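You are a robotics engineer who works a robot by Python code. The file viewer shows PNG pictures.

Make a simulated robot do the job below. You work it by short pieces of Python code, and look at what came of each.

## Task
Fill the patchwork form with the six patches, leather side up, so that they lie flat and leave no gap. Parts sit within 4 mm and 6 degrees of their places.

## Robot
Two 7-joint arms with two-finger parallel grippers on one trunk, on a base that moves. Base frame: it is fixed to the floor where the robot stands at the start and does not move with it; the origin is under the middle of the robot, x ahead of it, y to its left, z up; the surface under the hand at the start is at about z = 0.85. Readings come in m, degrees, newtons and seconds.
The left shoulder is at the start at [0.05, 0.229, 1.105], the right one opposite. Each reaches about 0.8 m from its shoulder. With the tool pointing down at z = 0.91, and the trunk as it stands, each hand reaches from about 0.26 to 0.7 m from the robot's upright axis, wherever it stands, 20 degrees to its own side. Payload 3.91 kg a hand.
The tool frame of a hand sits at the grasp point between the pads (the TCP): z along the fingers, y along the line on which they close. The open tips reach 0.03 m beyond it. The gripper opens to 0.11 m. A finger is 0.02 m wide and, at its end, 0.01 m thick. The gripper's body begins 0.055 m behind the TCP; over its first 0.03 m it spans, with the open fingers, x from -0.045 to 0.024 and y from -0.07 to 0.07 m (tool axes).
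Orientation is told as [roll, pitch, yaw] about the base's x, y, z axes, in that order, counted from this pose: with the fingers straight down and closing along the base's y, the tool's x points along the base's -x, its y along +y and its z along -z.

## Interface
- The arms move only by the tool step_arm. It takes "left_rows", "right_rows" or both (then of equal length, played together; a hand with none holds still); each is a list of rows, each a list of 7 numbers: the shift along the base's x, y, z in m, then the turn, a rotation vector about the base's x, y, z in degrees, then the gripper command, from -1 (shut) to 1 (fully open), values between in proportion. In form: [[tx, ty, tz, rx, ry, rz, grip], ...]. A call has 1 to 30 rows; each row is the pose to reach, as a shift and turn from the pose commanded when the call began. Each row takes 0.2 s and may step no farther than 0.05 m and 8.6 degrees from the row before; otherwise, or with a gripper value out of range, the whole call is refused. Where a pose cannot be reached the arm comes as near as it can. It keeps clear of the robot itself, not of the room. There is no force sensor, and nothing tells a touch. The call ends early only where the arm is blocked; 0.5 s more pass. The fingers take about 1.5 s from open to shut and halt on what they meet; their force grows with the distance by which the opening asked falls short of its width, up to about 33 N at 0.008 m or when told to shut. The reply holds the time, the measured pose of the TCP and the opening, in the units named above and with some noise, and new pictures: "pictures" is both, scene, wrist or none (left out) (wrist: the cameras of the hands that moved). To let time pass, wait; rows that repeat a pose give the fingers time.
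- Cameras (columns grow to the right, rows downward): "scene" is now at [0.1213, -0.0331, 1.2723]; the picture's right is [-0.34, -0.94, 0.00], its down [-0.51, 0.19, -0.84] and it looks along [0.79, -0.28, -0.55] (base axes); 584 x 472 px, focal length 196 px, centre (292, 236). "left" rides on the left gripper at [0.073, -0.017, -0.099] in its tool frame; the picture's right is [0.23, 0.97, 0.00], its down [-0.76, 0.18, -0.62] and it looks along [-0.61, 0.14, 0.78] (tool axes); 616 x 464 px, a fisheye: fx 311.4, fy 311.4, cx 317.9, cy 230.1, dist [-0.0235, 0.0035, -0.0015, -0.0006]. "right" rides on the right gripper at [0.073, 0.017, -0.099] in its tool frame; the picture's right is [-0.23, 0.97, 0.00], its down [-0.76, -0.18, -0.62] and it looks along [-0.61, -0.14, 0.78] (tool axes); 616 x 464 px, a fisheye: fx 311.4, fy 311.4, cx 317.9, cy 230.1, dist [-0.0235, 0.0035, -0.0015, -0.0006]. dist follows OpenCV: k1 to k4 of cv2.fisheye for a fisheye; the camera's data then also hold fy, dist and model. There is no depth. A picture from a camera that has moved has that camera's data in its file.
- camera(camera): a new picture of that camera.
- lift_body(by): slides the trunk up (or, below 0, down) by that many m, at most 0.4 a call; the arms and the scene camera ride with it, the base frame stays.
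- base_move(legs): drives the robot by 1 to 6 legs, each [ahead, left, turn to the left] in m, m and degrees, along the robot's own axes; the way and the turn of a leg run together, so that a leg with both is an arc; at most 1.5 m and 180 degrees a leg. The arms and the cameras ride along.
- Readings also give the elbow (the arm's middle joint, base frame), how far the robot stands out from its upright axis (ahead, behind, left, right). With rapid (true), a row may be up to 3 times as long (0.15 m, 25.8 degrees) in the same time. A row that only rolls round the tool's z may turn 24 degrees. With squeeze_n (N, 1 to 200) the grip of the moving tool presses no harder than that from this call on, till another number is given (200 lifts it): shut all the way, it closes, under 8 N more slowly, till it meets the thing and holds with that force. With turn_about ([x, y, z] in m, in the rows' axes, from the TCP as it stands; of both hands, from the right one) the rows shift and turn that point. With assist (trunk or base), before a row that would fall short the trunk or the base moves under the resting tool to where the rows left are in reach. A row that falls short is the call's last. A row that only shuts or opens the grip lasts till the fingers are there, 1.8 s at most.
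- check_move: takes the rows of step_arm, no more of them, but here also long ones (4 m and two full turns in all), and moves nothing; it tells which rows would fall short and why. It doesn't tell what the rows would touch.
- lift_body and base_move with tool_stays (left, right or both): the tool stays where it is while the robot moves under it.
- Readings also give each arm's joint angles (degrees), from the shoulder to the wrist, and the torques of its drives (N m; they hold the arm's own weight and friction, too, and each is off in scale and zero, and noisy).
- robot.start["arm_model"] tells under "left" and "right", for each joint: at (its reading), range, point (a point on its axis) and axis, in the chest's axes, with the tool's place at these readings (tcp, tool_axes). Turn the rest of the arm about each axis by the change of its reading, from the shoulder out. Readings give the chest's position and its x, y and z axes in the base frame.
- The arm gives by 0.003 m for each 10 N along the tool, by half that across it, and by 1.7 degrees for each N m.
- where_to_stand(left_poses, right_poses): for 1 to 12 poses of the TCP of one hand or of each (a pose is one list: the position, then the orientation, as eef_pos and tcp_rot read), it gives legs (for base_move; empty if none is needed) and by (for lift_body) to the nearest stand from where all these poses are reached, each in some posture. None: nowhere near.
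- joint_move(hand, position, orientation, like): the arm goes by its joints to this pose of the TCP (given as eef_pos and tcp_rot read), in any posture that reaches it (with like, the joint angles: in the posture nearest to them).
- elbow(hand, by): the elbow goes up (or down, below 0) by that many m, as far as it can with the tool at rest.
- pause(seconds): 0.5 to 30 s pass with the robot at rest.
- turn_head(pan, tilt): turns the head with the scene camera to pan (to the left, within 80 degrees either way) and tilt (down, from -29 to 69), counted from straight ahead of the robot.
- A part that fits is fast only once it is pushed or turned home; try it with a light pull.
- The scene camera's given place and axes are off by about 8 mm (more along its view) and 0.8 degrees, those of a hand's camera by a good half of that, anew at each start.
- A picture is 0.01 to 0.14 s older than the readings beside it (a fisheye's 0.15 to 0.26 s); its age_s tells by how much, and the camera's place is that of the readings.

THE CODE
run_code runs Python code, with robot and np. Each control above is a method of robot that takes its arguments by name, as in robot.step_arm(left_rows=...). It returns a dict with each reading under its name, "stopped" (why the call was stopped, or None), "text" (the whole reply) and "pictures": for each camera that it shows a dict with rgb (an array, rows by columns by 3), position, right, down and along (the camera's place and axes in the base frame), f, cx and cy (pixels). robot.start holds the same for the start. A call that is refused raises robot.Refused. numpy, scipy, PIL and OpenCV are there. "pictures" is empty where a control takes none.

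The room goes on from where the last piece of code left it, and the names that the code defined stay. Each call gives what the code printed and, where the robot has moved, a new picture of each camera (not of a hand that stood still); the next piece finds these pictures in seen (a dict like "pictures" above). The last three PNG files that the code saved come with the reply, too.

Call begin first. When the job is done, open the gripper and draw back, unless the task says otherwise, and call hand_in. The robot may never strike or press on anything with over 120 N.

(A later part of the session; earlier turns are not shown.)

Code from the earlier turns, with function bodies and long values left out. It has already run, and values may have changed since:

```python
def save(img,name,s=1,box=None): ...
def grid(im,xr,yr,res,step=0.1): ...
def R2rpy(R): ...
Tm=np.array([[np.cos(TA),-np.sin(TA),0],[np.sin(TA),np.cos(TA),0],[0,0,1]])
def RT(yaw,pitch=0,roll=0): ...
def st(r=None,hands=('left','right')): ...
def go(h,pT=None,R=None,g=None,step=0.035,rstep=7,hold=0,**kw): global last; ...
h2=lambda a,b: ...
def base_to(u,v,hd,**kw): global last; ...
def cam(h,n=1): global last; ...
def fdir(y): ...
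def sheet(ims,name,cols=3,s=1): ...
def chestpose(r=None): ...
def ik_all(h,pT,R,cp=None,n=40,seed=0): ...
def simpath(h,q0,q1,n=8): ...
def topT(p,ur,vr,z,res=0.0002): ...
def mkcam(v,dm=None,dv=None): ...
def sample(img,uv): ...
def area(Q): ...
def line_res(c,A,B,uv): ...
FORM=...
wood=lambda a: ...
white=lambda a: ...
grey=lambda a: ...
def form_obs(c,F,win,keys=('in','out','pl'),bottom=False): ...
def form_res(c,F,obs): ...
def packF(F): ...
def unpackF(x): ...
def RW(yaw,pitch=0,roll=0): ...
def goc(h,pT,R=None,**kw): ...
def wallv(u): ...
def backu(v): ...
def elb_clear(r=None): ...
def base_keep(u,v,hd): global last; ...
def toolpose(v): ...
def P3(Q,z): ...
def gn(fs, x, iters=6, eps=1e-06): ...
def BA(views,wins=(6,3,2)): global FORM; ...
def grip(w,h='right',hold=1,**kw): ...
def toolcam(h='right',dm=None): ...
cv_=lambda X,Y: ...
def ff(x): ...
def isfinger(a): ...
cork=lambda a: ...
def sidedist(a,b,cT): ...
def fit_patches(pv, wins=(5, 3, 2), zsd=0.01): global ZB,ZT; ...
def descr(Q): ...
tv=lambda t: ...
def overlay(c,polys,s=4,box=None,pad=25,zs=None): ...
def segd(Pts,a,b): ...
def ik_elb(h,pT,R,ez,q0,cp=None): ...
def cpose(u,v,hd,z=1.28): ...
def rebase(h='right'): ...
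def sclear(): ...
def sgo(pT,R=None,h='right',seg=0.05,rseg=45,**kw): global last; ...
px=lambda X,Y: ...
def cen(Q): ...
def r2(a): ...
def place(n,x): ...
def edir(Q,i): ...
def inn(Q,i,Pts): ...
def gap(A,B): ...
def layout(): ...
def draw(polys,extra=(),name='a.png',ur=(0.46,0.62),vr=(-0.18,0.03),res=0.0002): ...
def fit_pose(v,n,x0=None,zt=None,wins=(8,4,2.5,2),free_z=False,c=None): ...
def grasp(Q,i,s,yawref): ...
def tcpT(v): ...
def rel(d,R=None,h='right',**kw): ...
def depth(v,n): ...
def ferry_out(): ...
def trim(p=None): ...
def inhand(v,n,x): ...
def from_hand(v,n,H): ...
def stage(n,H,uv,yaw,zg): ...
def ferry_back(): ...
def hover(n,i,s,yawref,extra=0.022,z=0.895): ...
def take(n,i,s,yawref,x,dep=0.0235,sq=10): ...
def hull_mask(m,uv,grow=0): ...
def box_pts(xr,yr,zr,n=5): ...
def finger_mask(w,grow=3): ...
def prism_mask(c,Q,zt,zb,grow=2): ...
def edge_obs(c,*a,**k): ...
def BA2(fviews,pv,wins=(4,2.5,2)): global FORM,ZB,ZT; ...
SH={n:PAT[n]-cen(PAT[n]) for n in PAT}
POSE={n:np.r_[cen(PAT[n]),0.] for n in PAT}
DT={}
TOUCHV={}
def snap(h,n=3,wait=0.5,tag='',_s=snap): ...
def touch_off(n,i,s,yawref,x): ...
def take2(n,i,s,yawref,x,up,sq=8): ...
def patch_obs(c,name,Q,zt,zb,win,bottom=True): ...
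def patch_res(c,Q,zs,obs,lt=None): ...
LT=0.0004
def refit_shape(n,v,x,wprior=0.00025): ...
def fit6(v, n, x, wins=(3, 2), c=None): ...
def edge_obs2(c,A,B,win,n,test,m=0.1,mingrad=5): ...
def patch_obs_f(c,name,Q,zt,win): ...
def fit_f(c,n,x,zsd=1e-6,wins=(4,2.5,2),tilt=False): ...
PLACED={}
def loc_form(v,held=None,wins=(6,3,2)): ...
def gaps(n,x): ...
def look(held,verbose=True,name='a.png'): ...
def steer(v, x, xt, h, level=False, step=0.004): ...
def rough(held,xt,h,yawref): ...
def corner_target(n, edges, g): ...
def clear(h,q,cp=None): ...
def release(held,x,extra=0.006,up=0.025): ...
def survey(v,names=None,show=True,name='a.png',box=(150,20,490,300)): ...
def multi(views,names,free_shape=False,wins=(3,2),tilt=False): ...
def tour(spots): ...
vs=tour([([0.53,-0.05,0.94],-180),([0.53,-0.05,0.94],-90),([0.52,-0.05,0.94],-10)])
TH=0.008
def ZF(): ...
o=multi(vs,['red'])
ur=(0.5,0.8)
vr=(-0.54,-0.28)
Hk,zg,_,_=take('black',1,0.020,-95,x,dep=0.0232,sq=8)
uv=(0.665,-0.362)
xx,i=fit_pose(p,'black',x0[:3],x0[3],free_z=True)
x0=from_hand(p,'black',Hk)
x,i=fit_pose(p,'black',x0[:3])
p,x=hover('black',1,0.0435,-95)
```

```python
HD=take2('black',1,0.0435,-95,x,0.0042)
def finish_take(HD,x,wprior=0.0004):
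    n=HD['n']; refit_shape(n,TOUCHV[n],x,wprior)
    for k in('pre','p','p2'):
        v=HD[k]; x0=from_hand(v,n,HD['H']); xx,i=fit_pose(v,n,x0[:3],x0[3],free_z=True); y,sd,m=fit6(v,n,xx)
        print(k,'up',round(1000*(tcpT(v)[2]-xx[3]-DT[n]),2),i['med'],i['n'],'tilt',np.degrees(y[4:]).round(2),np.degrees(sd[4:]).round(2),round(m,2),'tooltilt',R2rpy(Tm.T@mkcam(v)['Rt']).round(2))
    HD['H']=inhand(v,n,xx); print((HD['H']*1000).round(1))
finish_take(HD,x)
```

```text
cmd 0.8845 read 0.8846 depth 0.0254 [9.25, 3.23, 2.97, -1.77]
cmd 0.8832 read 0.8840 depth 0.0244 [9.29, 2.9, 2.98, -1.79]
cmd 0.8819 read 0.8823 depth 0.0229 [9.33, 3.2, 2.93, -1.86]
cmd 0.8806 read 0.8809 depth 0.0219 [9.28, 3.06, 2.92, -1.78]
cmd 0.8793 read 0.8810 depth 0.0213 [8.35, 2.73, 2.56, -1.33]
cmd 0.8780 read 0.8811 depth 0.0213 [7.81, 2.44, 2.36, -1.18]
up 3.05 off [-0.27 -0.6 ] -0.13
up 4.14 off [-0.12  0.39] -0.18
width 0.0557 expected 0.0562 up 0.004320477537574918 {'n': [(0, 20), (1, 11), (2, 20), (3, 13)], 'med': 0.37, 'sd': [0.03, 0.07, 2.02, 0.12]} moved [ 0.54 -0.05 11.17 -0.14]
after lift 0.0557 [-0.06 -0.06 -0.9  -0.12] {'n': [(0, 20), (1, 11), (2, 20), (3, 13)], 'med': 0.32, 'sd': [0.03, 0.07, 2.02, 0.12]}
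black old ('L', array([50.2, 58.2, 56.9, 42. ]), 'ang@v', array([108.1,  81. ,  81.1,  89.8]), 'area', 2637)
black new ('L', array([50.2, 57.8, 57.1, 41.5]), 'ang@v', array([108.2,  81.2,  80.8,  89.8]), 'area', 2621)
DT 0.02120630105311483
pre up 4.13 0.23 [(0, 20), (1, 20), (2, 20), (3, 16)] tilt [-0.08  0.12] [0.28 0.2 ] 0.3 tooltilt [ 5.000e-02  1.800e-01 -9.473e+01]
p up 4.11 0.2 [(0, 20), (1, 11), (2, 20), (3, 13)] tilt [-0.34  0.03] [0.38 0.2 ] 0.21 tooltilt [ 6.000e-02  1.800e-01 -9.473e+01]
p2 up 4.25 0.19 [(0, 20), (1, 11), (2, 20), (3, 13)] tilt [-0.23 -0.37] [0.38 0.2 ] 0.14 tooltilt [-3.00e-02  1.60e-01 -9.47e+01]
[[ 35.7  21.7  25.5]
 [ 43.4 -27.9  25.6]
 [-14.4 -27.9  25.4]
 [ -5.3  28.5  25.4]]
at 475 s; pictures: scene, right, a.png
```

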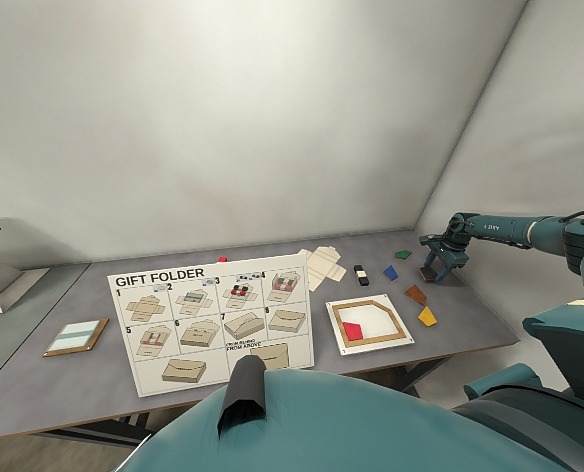

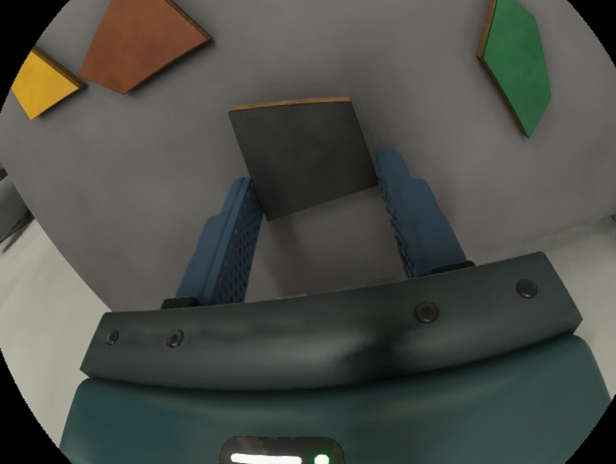

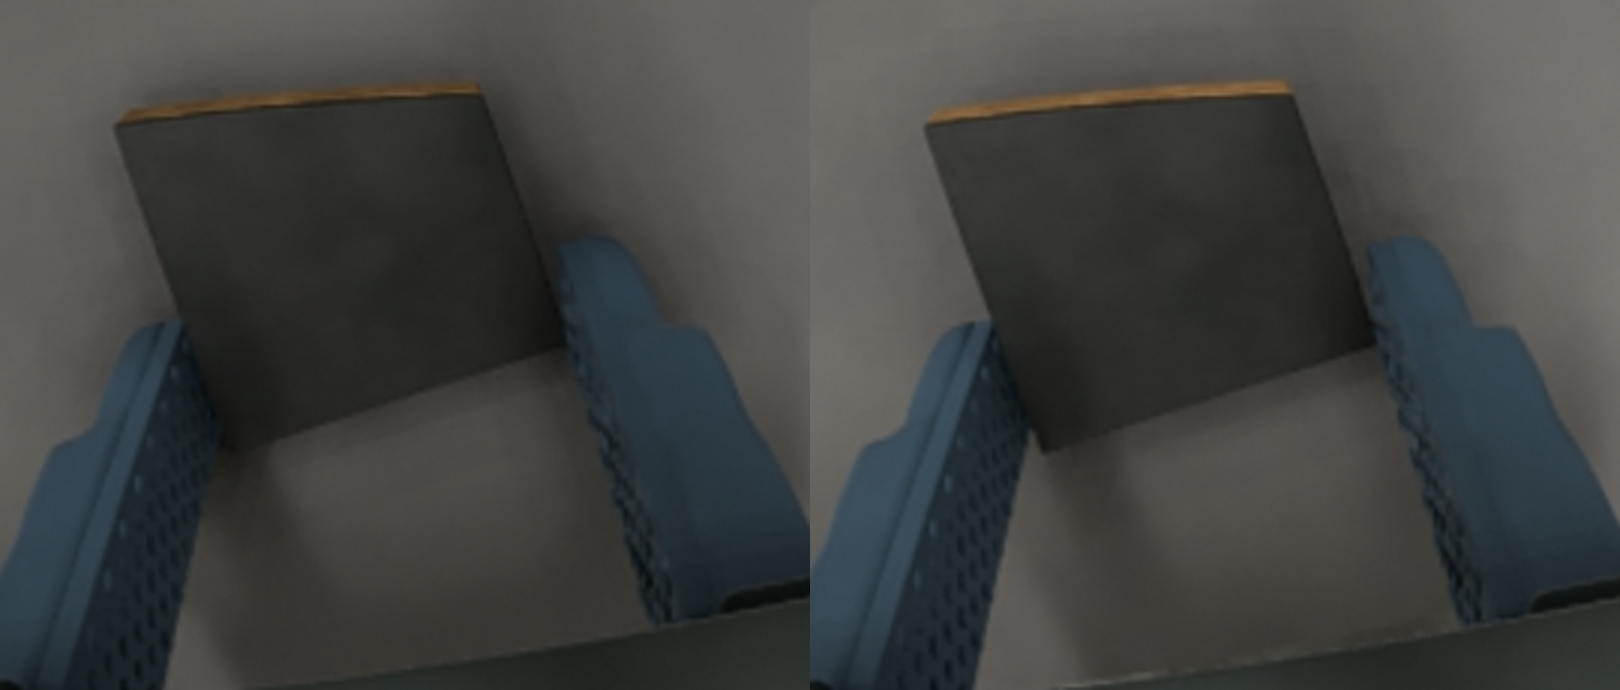

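```python
XT=corner_target('black',[(3,4),(2,3)],[0.0004,0.0007]); XA=corner_target('black',[(3,4),(2,3)],[0.003,0.0016]); print(gaps('black',XT),gaps('black',XA))
sgo([0.655,-0.36,0.94]); sgo([0.62,-0.2,0.95],RT(-50))
t,y2=rough(HD,XA,0.013,-10); sgo([*t[:2],0.94],RT(y2)); sgo(t); st(hands=['right']); print(sclear())
v,x=look(HD); steer(v,x,XA,0.0095,level=True); v,x=look(HD)
```

```text
{'rim3': [0.7, 0.7], 'rim4': [0.4, 0.4], 'red': 1.69} {'rim3': [1.6, 1.6], 'rim4': [3.0, 3.0], 'red': 1.65}
rough [ 0.57703766 -0.03206746  0.90940429] -10.034394307187654
right T [ 0.5768 -0.0332  0.9086] rpyT [-0.1  0.2 -9.9] w 0.0557 elbT [ 0.461 -0.266  1.252] q [84.3, 56.9, -118.9, 113.0, -107.8, 60.8, -102.6]
chestT [0.181 0.189 1.28 ] hdgT 5.9 t 484.5
0.06254520004328334
form {'n': 116, 'med': 0.14, 'dv': [0.37, -0.26, 0.79, -0.03, 0.0, -0.04]} | patch {'n': [(0, 20), (1, 5), (2, 20), (3, 5)], 'med': 0.55, 'sd': [0.04, 0.05, 2.54, 0.0]} slip [-0.06 -0.01  0.03] dzfree -1.04 
  bottom 13.24 tips 17.55 above floor {'rim3': [1.84, 2.01], 'rim4': [3.93, 4.07], 'red': 1.6} tilt [-0.13  0.13 -9.89] w 0.0557
form {'n': 116, 'med': 0.14, 'dv': [0.07, -0.99, 0.0, -0.04, 0.01, -0.02]} | patch {'n': [(0, 20), (1, 5), (2, 20), (3, 2)], 'med': 0.56, 'sd': [0.04, 0.07, 2.62, 0.0]} slip [-0.07  0.03  0.09] dzfree -1.74 
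  bottom 9.46 tips 13.76 above floor {'rim3': [1.8, 2.02], 'rim4': [2.7, 2.86], 'red': 1.21} tilt [-0.14  0.14 -9.91] w 0.0557
at 487 s; pictures: scene, right, a.png
```

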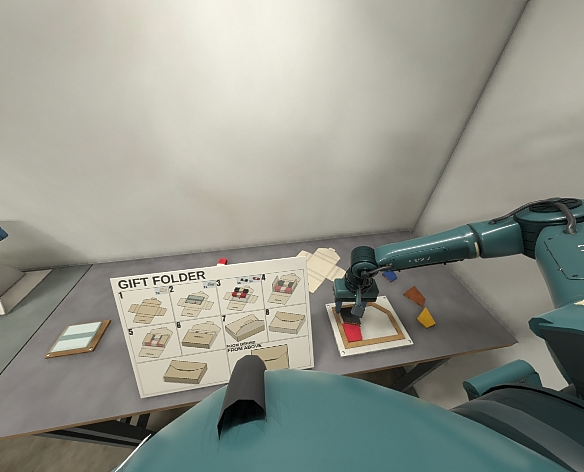

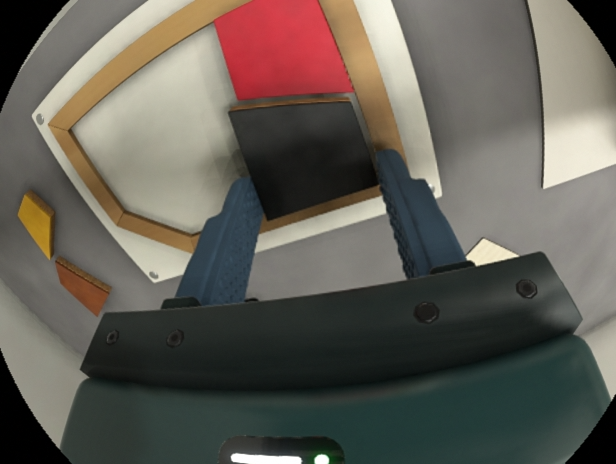

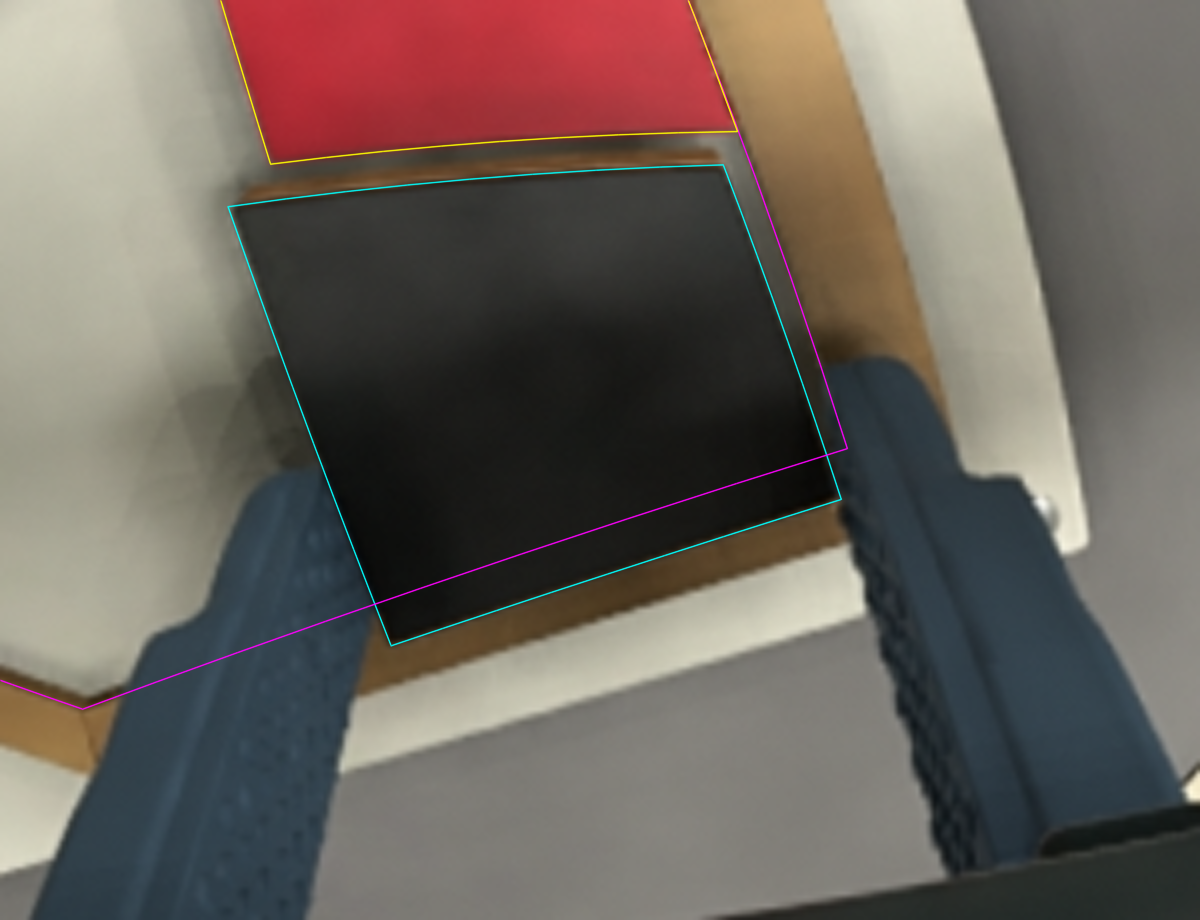

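```python
steer(v,x,XA,0.005); v,x=look(HD)
steer(v,x,XA,0.001); v,x=look(HD)
XT=corner_target('black',[(3,4),(2,3)],[0.0005,0.0009])
steer(v,x,XT,0.0004); v,x=look(HD)
```

```text
form {'n': 115, 'med': 0.13, 'dv': [-0.07, -0.42, 0.81, -0.04, 0.01, -0.03]} | patch {'n': [(0, 20), (1, 5), (2, 20), (3, 2)], 'med': 0.69, 'sd': [0.04, 0.07, 2.65, 0.0]} slip [-0.06  0.03  0.07] dzfree -1.80 
  bottom 5.56 tips 9.86 above floor {'rim3': [0.83, 1.14], 'rim4': [3.03, 3.24], 'red': 2.38} tilt [ -0.14   0.14 -10.41] w 0.0557
form {'n': 116, 'med': 0.14, 'dv': [0.28, -0.53, 0.28, -0.03, 0.01, -0.05]} | patch {'n': [(0, 20), (1, 6), (2, 20), (3, 3)], 'med': 0.75, 'sd': [0.04, 0.06, 2.66, 0.0]} slip [-0.05  0.03  0.07] dzfree -1.45 
  bottom 0.62 tips 4.94 above floor {'rim3': [1.48, 1.76], 'rim4': [2.93, 3.13], 'red': 1.74} tilt [ -0.11   0.09 -10.39] w 0.0557
form {'n': 115, 'med': 0.14, 'dv': [0.56, -0.52, 0.52, -0.06, 0.01, -0.01]} | patch {'n': [(0, 20), (1, 6), (2, 20), (3, 12)], 'med': 1.48, 'sd': [0.04, 0.04, 2.41, 0.0]} slip [-0.04 -0.38 -0.01] dzfree -1.40 
  bottom 0.55 tips 4.86 above floor {'rim3': [1.28, 1.39], 'rim4': [1.02, 1.11], 'red': 1.25} tilt [-0.12  0.13 -9.9 ] w 0.0557
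at 492 s; pictures: scene, right, a.png
```

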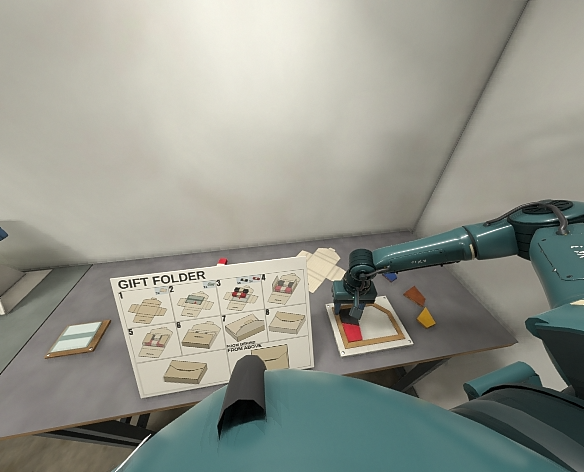

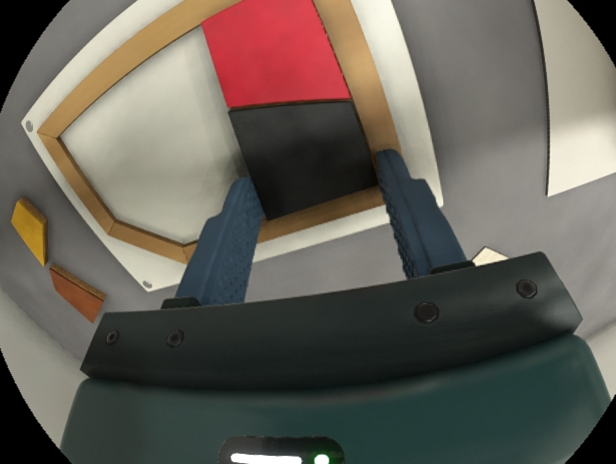

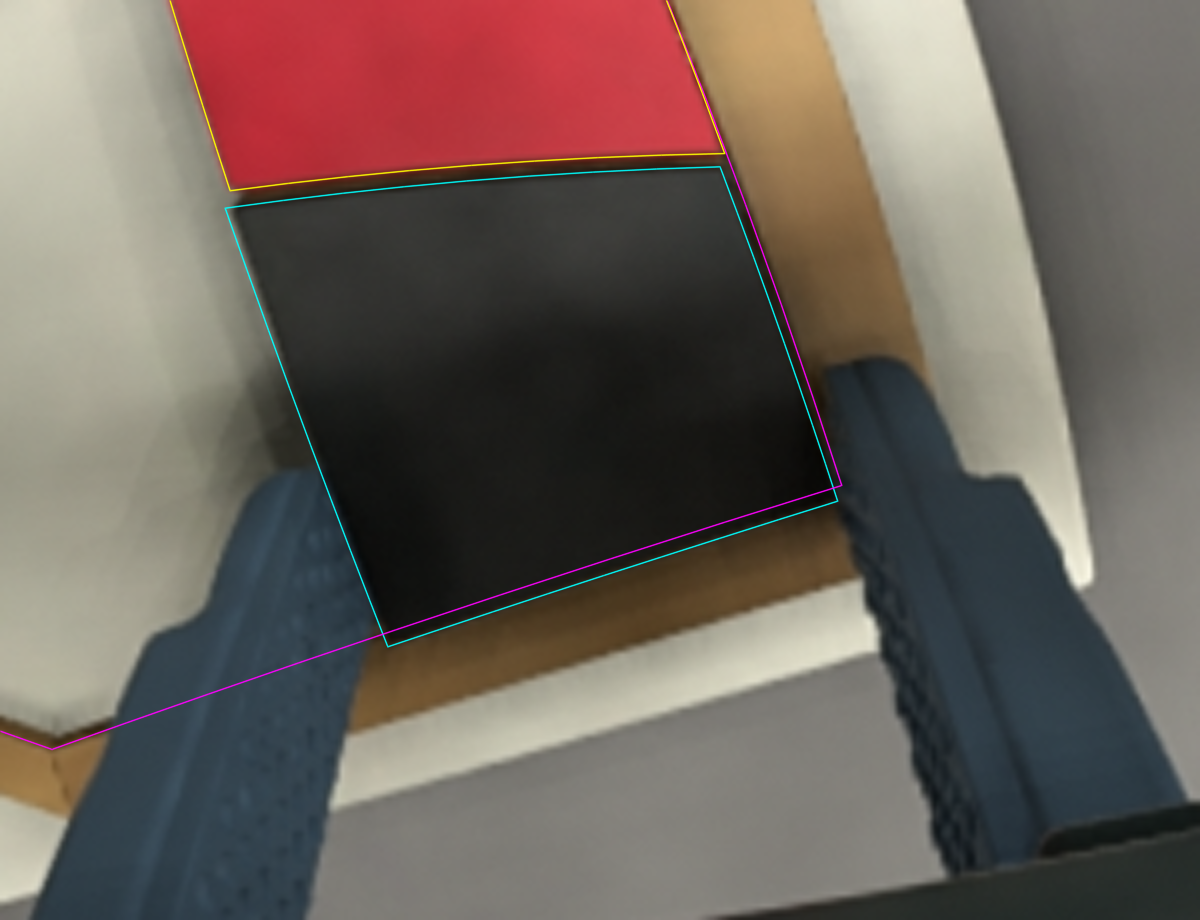

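```python
x=from_hand(v,'black',HD['H']); print(gaps('black',x))
XT=corner_target('black',[(3,4),(2,3)],[0.0003,0.0009])
steer(v,x,XT,-0.0002); v,x=look(HD); x=from_hand(v,'black',HD['H']); print(gaps('black',x))
v=release(HD,x)
```

```text
{'rim3': [1.24, 1.36], 'rim4': [0.63, 0.73], 'red': 1.16}
form {'n': 114, 'med': 0.14, 'dv': [0.15, 0.68, 0.5, -0.04, 0.04, 0.01]} | patch {'n': [(0, 20), (1, 6), (2, 20), (3, 12)], 'med': 1.58, 'sd': [0.04, 0.05, 2.27, 0.0]} slip [-0.04 -0.03  0.06] dzfree -1.49 
  bottom 0.24 tips 4.57 above floor {'rim3': [0.27, 0.44], 'rim4': [-0.08, 0.05], 'red': 1.83} tilt [-0.07  0.08 -9.92] w 0.0557
{'rim3': [0.26, 0.37], 'rim4': [-0.08, 0.01], 'red': 1.88}
form {'n': 114, 'med': 0.12, 'dv': [0.15, 0.77, 0.43, 0.0, 0.01, -0.03]}
black moved [ 0.09 -0.23 -0.34] [(0, 20), (1, 5), (2, 20), (3, 16)] 1.42 dz -0.54 tilt [-1.4 -1.1]
   black {'rim3': [0.12, 0.34], 'rim4': [0.14, 0.3], 'red': 2.15}
form {'n': 120, 'med': 0.14, 'dv': [0.27, -0.3, -0.33, -0.0, -0.01, -0.04]}
red moved [-0.13 -0.18 -0.05] [(0, 15), (1, 20), (2, 17), (3, 5)] 0.81 dz -1.39 tilt [-2.1 -1.7]
black moved [-0.    0.16  0.16] [(0, 20), (1, 7), (2, 20), (3, 16)] 1.4 dz -0.01 tilt [-3.  -1.9]
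   red {'rim0': [-0.31, 0.04], 'rim4': [-0.04, 0.42], 'black': 2.08}
   black {'rim3': [0.2, 0.27], 'rim4': [0.03, 0.07], 'red': 2.08}
at 498 s; pictures: scene, right, a.png
```

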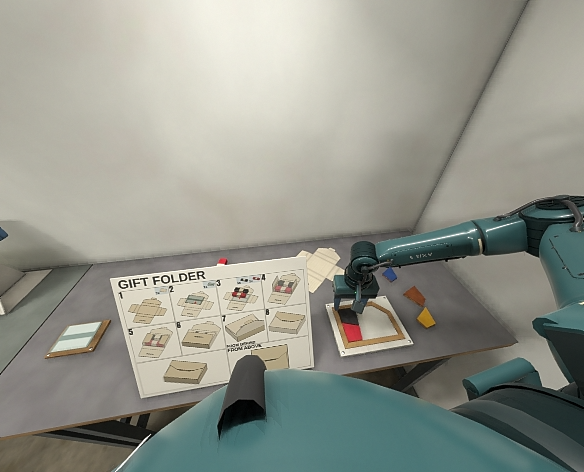

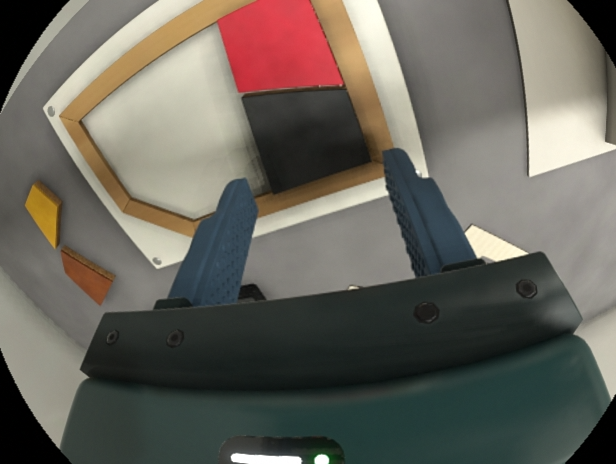

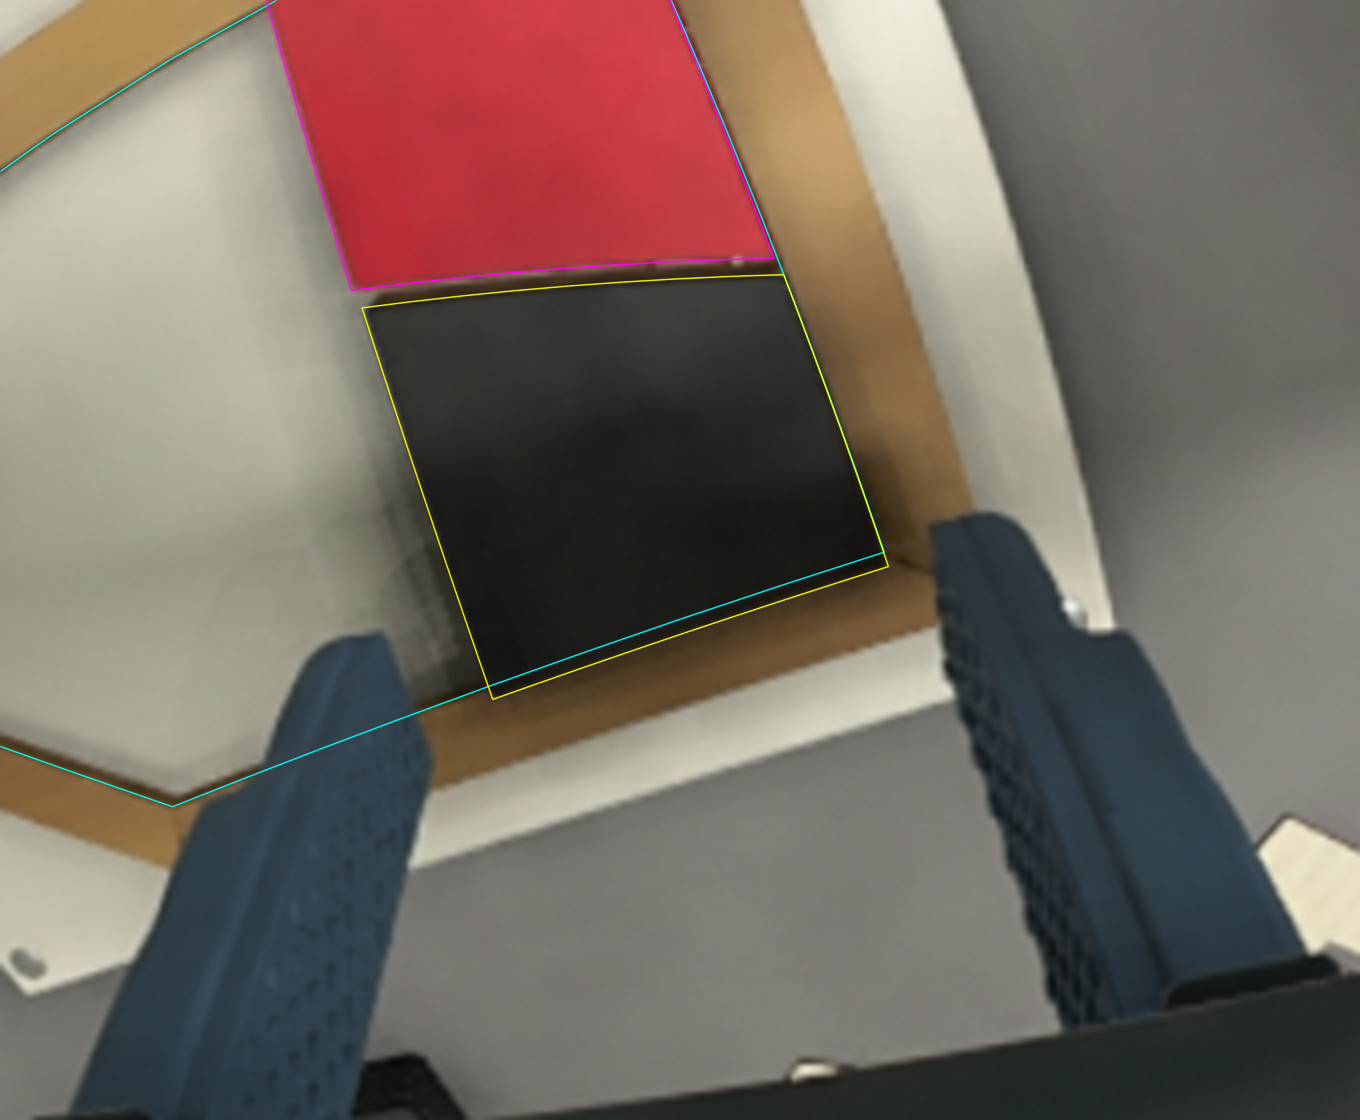

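```python
sgo([0.577,-0.04,0.945]); sgo([0.64,-0.18,0.955],RT(-80)); base_to(0.225,0.15,10)
sgo([0.76,-0.32,0.95],RT(-81)); p,x=hover('green',4,0.028,-81); print(elb_clear())
```

```text
left T [0.4687 0.4815 1.3335] rpyT [ 0.1  0.1 80. ] w 0.1101 elbT [0.281 0.677 1.392] q [138.7, 66.1, -95.8, 117.7, -52.4, 113.9, -51.2]
right T [ 0.7089 -0.183   0.9543] rpyT [ -0.2   0.1 -75.9] w 0.0616 elbT [ 0.477 -0.33   1.27 ] q [85.0, 71.4, -109.7, 96.2, -94.4, 66.0, -68.1]
chestT [0.225 0.152 1.286] hdgT 10.1 t 505.1
[0.477, 0.295, 0.568, 0.579]
[ 0.77719433 -0.34807974] -80.56159306726494 0.03929277942030537
[-5.27530967e-05  1.08066593e-03 -1.87237480e-04 -1.35341379e-08] {'n': [(0, 9), (1, 15), (2, 20), (3, 11), (4, 18)], 'med': 0.46, 'sd': [0.04, 0.07, 1.89, 0.0]}
[ 0.78094911 -0.35304933 -0.00310047  0.85821379] {'n': [(0, 9), (1, 15), (2, 20), (3, 11), (4, 18)], 'med': 0.19, 'sd': [0.03, 0.15, 1.52, 0.18]} [ 0.77726927 -0.34856471  0.89437775]
right T [ 0.7767 -0.3493  0.8943] rpyT [ -0.3   0.  -80.8] w 0.0616 elbT [ 0.514 -0.291  1.222] q [69.9, 59.8, -103.0, 44.3, -74.5, 62.0, -107.4]
chestT [0.225 0.152 1.286] hdgT 10.1 t 511.9
sign 0.2967800585735827
0.18782106455231978
at 512 s; pictures: scene, right, left, a.png
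```

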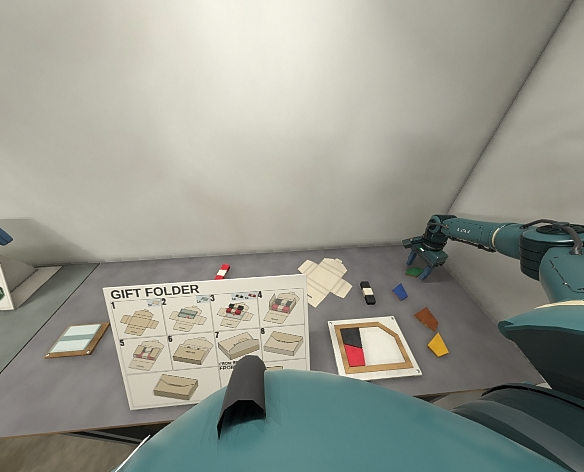

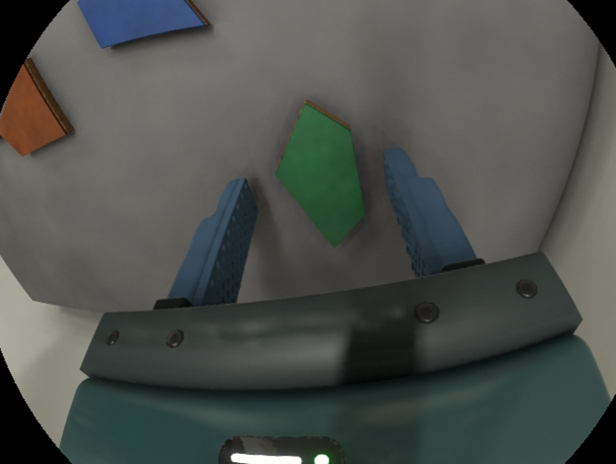

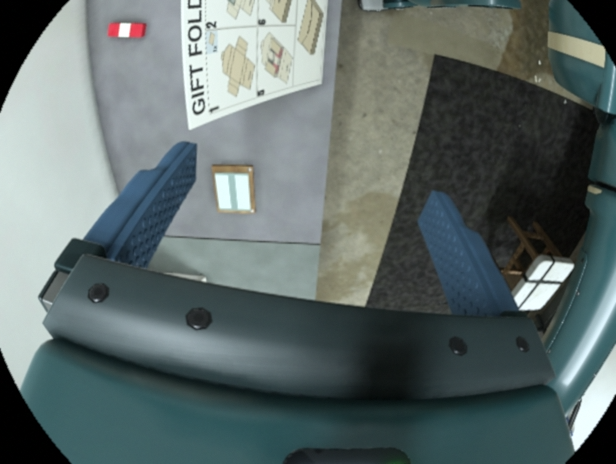

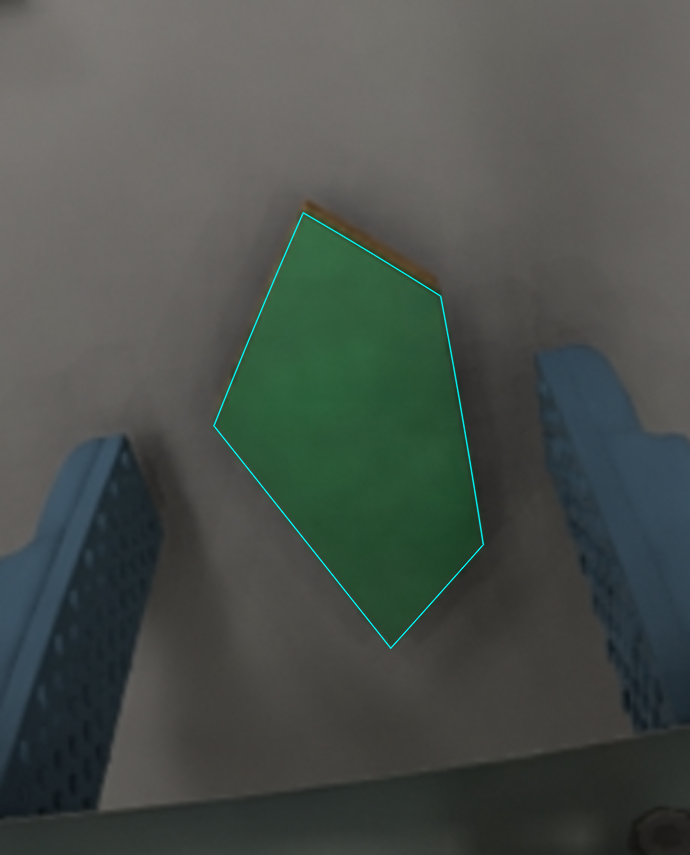

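```python
HD=take2('green',4,0.029,-81,x,0.0042); finish_take(HD,x)
```

```text
cmd 0.8845 read 0.8857 depth 0.0270 [10.25, 4.62, 3.14, -1.05]
cmd 0.8832 read 0.8838 depth 0.0248 [10.33, 4.96, 3.05, -1.06]
cmd 0.8819 read 0.8823 depth 0.0235 [10.36, 4.8, 3.07, -1.07]
cmd 0.8806 read 0.8815 depth 0.0225 [10.32, 4.86, 3.01, -1.06]
cmd 0.8793 read 0.8803 depth 0.0219 [9.47, 3.95, 2.71, -0.43]
cmd 0.8780 read 0.8803 depth 0.0219 [8.59, 3.78, 2.31, -0.49]
up 2.96 off [-0.72 -0.16] 0.03
up 4.1 off [ 0.41 -0.02] -0.01
width 0.0382 expected 0.0393 up 0.003678144713584741 {'n': [(0, 9), (1, 14), (2, 19), (3, 11), (4, 1)], 'med': 0.3, 'sd': [0.04, 0.17, 1.79, 0.19]} moved [-0.41  0.03 -2.08  0.32]
after lift 0.0382 [ 0.02 -0.01  0.85 -0.11] {'n': [(0, 9), (1, 14), (2, 19), (3, 11), (4, 1)], 'med': 0.35, 'sd': [0.04, 0.17, 1.79, 0.19]}
green old ('L', array([24. , 38.4, 56.5, 29. , 46.9]), 'ang@v', array([135. ,  80.5, 124.9,  64.2, 135.3]), 'area', 2114)
green new ('L', array([23.7, 38.4, 56.3, 28.7, 47.1]), 'ang@v', array([135. ,  80.5, 124.9,  64.4, 135.2]), 'area', 2097)
DT 0.021325172820931826
pre up 4.09 0.19 [(0, 9), (1, 15), (2, 20), (3, 11), (4, 18)] tilt [-0.19 -0.23] [0.47 0.31] 0.18 tooltilt [-1.000e-02 -1.600e-01 -8.073e+01]
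p up 3.85 0.22 [(0, 9), (1, 14), (2, 19), (3, 11), (4, 1)] tilt [-0.48  0.07] [0.5 0.4] 0.17 tooltilt [-2.000e-02 -1.600e-01 -8.073e+01]
p2 up 3.94 0.26 [(0, 9), (1, 14), (2, 19), (3, 11), (4, 1)] tilt [-0.75  0.18] [0.5  0.41] 0.11 tooltilt [ -0.    -0.18 -80.72]
[[ 18.3  19.6  25.2]
 [ 35.1   2.8  25.2]
 [  3.9 -19.5  25.3]
 [-49.1  -0.7  25.4]
 [-28.8  19.6  25.4]]
at 529 s; pictures: scene, right, a.png
```

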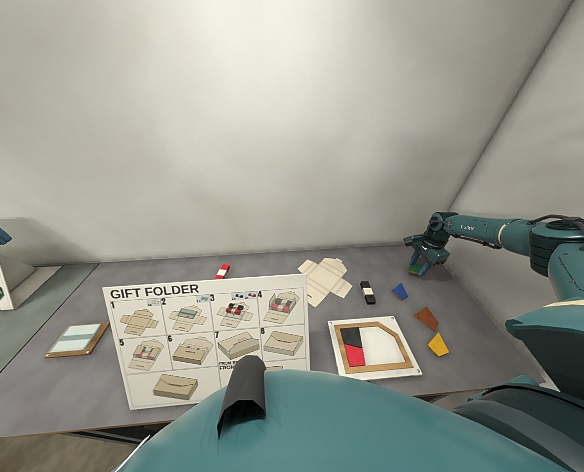

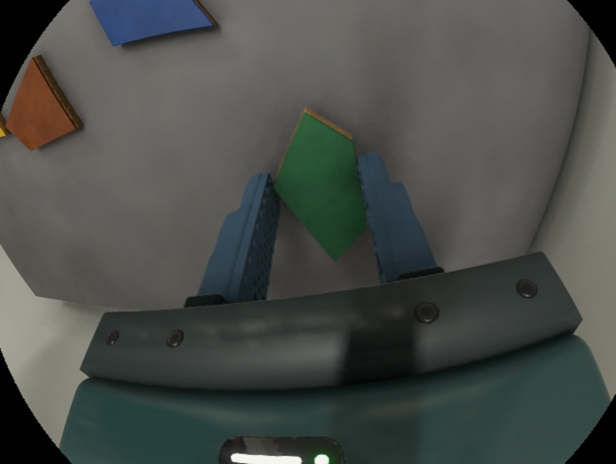

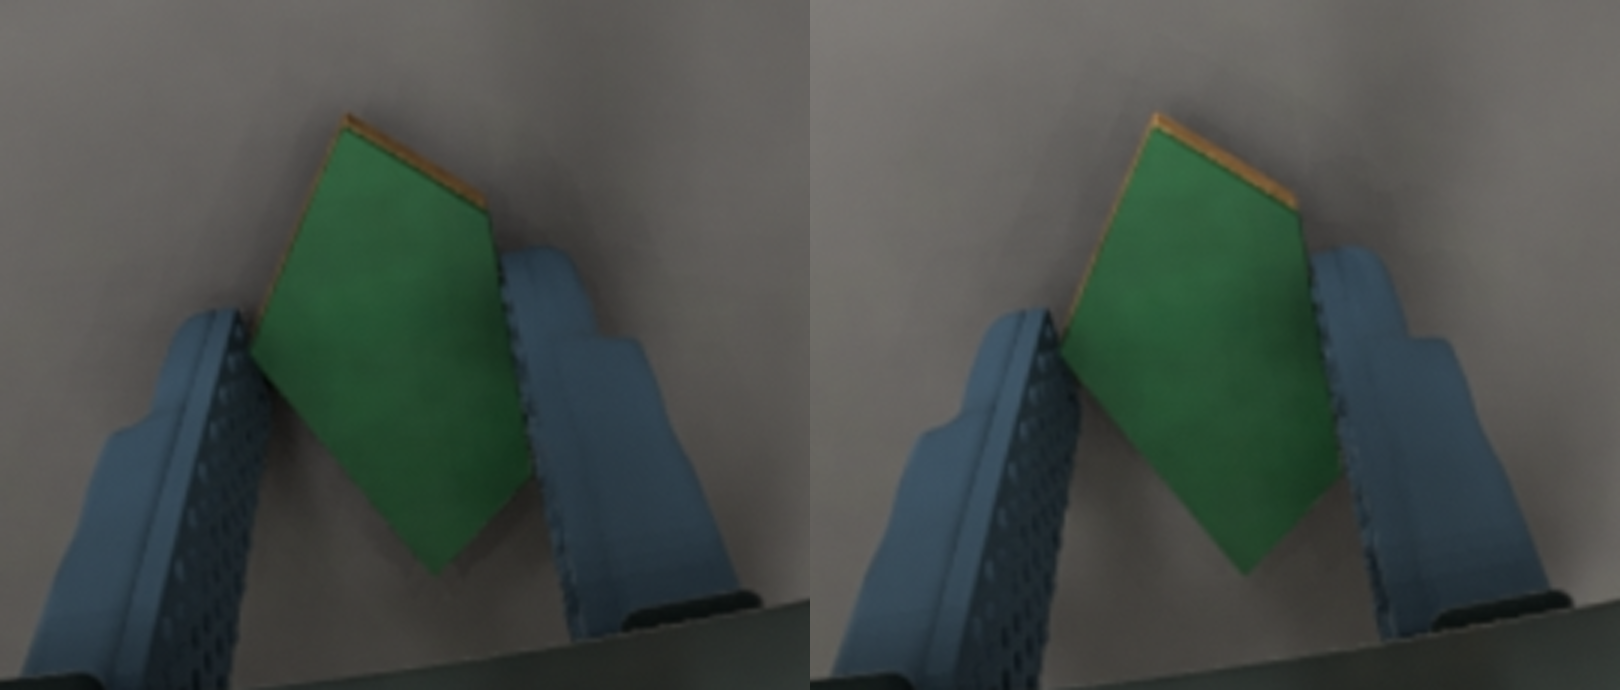

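```python
XT=corner_target('green',[(3,1),(0,3)],[0.0006,0.0007]); XA=corner_target('green',[(3,1),(0,3)],[0.002,0.002]); print(gaps('green',XT),gaps('green',XA))
sgo([0.76,-0.33,0.94]); sgo([0.68,-0.18,0.95],RT(-100)); base_to(0.18,0.19,6)
t,y2=rough(HD,XA,0.012,-135); sgo([*t[:2],0.94],RT(y2)); sgo(t); st(hands=['right'])
def look2(held,**k):
    v,x=look(held,**k); xh=from_hand(v,held['n'],held['H']); print('  by in-hand model',gaps(held['n'],xh)); return v,xh
v,x=look2(HD); steer(v,x,XA,0.005,level=True); v,x=look2(HD)
```

```text
{'rim1': [0.58, 0.62], 'rim2': [0.6, 0.74], 'rim3': [0.67, 0.73]} {'rim1': [1.98, 2.02], 'rim2': [2.51, 2.65], 'rim3': [1.97, 2.03]}
left T [0.4477 0.5047 1.335 ] rpyT [ 0.1  0.  76. ] w 0.1101 elbT [0.273 0.709 1.392] q [138.7, 66.1, -95.8, 117.7, -52.4, 113.9, -51.2]
right T [ 0.6114 -0.1705  0.9491] rpyT [-1.000e-01 -2.000e-01 -1.039e+02] w 0.0382 elbT [ 0.383 -0.313  1.27 ] q [84.2, 75.0, -110.4, 103.0, -98.0, 65.3, -40.0]
chestT [0.18  0.193 1.285] hdgT 6.0 t 535.0
[0.457, 0.295, 0.568, 0.586]
rough [ 0.55839356 -0.11594201  0.90818943] -135.89462355869682
right T [ 0.5587 -0.1164  0.9105] rpyT [ 0.000e+00  1.000e-01 -1.355e+02] w 0.0382 elbT [ 0.385 -0.309  1.251] q [76.0, 73.3, -111.1, 113.7, -109.5, 60.6, 7.9]
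chestT [0.18  0.193 1.285] hdgT 6.0 t 538.8
form {'n': 87, 'med': 0.28, 'dv': [-0.5, 0.19, -0.36, 0.0, -0.06, -0.03]} | patch {'n': [(0, 9), (1, 14), (2, 19), (3, 11), (4, 1)], 'med': 0.37, 'sd': [0.05, 0.05, 1.67, 0.0]} slip [0.12 0.33 0.43] dzfree -0.66 
  bottom 14.16 tips 18.31 above floor {'rim1': [1.28, 1.71], 'rim2': [2.06, 2.54], 'rim3': [1.96, 2.22]} tilt [-1.0000e-02  1.8000e-01 -1.3557e+02] w 0.0382
  by in-hand model {'rim1': [1.2, 1.41], 'rim2': [2.09, 2.22], 'rim3': [2.04, 2.12]}
form {'n': 82, 'med': 0.3, 'dv': [-0.53, -0.65, 0.66, 0.01, -0.04, -0.02]} | patch {'n': [(0, 9), (1, 15), (2, 19), (3, 11), (4, 1)], 'med': 0.51, 'sd': [0.05, 0.05, 1.69, 0.0]} slip [0.08 0.29 0.49] dzfree -0.73 
  bottom 4.92 tips 9.07 above floor {'rim1': [2.36, 2.56], 'rim2': [2.75, 2.86], 'rim3': [1.82, 1.89]} tilt [-2.0000e-02  2.6000e-01 -1.3608e+02] w 0.0382
  by in-hand model {'rim1': [2.31, 2.36], 'rim2': [2.51, 2.8], 'rim3': [1.72, 1.86]}
at 542 s; pictures: scene, right, left, a.png
```

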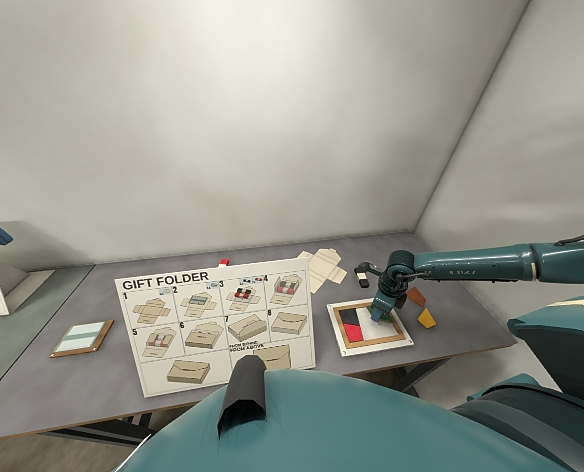

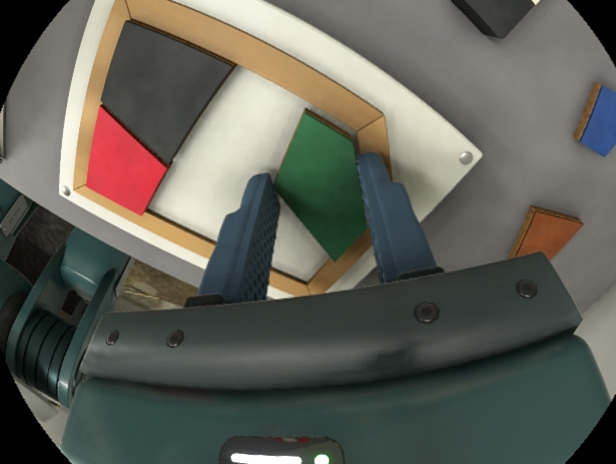

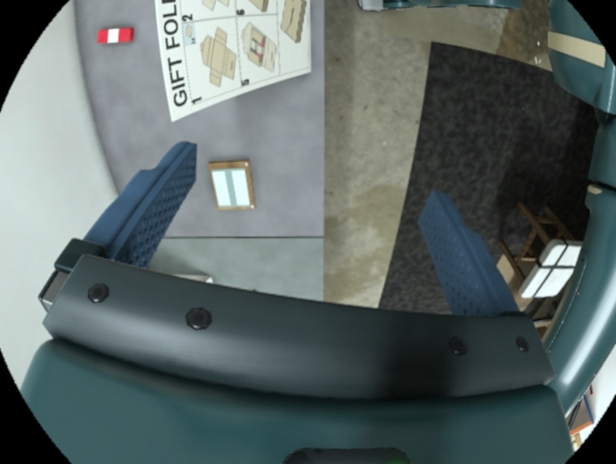

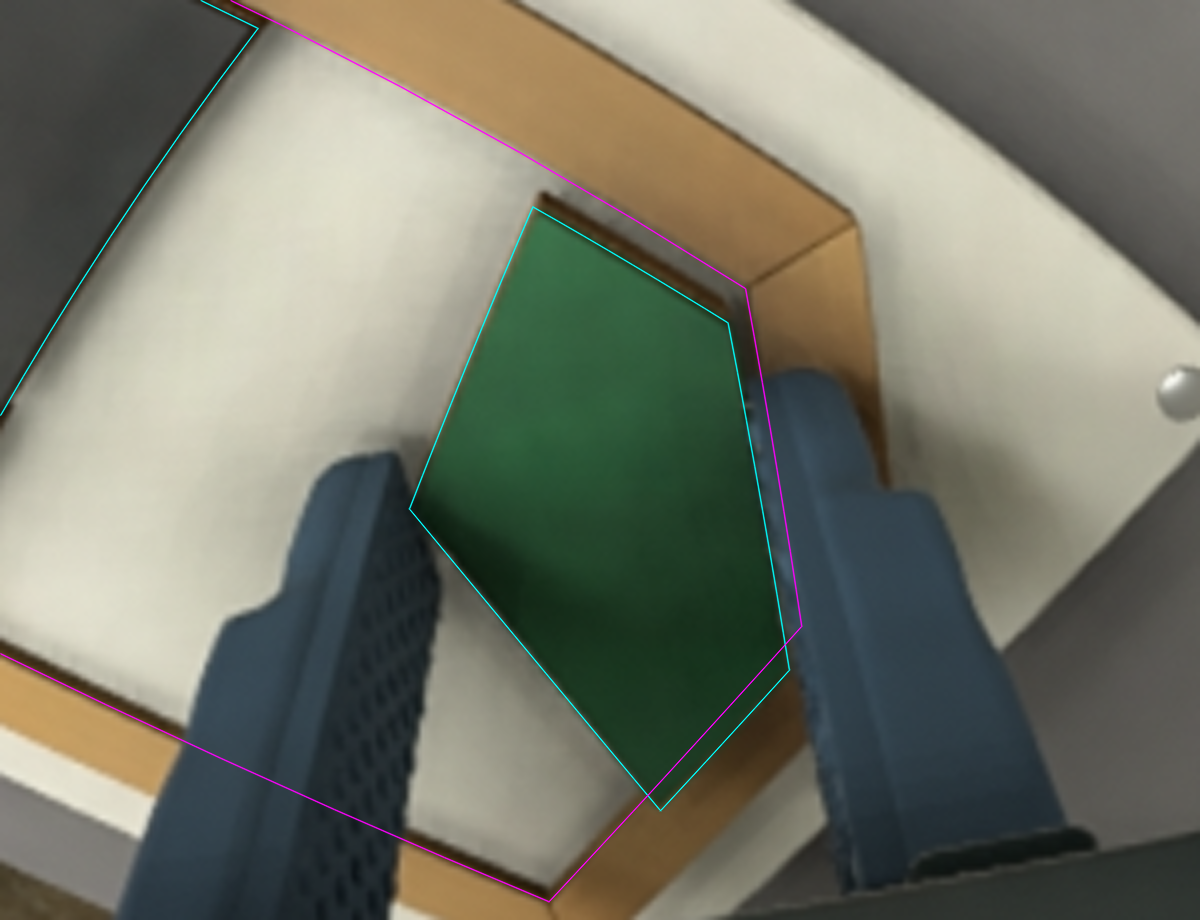

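```python
steer(v,x,XA,0.0012); v,x=look2(HD)
steer(v,x,XT,0.0005); v,x=look2(HD)
```

```text
form {'n': 78, 'med': 0.34, 'dv': [0.47, 0.1, 0.6, 0.02, -0.06, -0.03]} | patch {'n': [(0, 9), (1, 14), (2, 19), (3, 11), (4, 1)], 'med': 0.53, 'sd': [0.05, 0.05, 1.68, 0.0]} slip [0.03 0.3  0.57] dzfree -0.61 
  bottom 1.24 tips 5.39 above floor {'rim1': [1.98, 2.2], 'rim2': [2.83, 2.96], 'rim3': [2.31, 2.39]} tilt [-2.0000e-02  2.3000e-01 -1.3614e+02] w 0.0382
  by in-hand model {'rim1': [1.95, 2.02], 'rim2': [2.54, 2.88], 'rim3': [2.13, 2.29]}
form {'n': 80, 'med': 0.33, 'dv': [-0.08, 0.13, -0.14, 0.01, -0.07, -0.02]} | patch {'n': [(0, 9), (1, 15), (2, 19), (3, 11), (4, 1)], 'med': 0.55, 'sd': [0.05, 0.05, 1.73, 0.0]} slip [0.03 0.28 0.53] dzfree -0.59 
  bottom 1.22 tips 5.37 above floor {'rim1': [0.36, 0.55], 'rim2': [0.83, 0.92], 'rim3': [1.1, 1.16]} tilt [   0.      0.22 -136.15] w 0.0382
  by in-hand model {'rim1': [0.31, 0.39], 'rim2': [0.52, 0.87], 'rim3': [0.92, 1.08]}
at 545 s; pictures: scene, right, a.png
```

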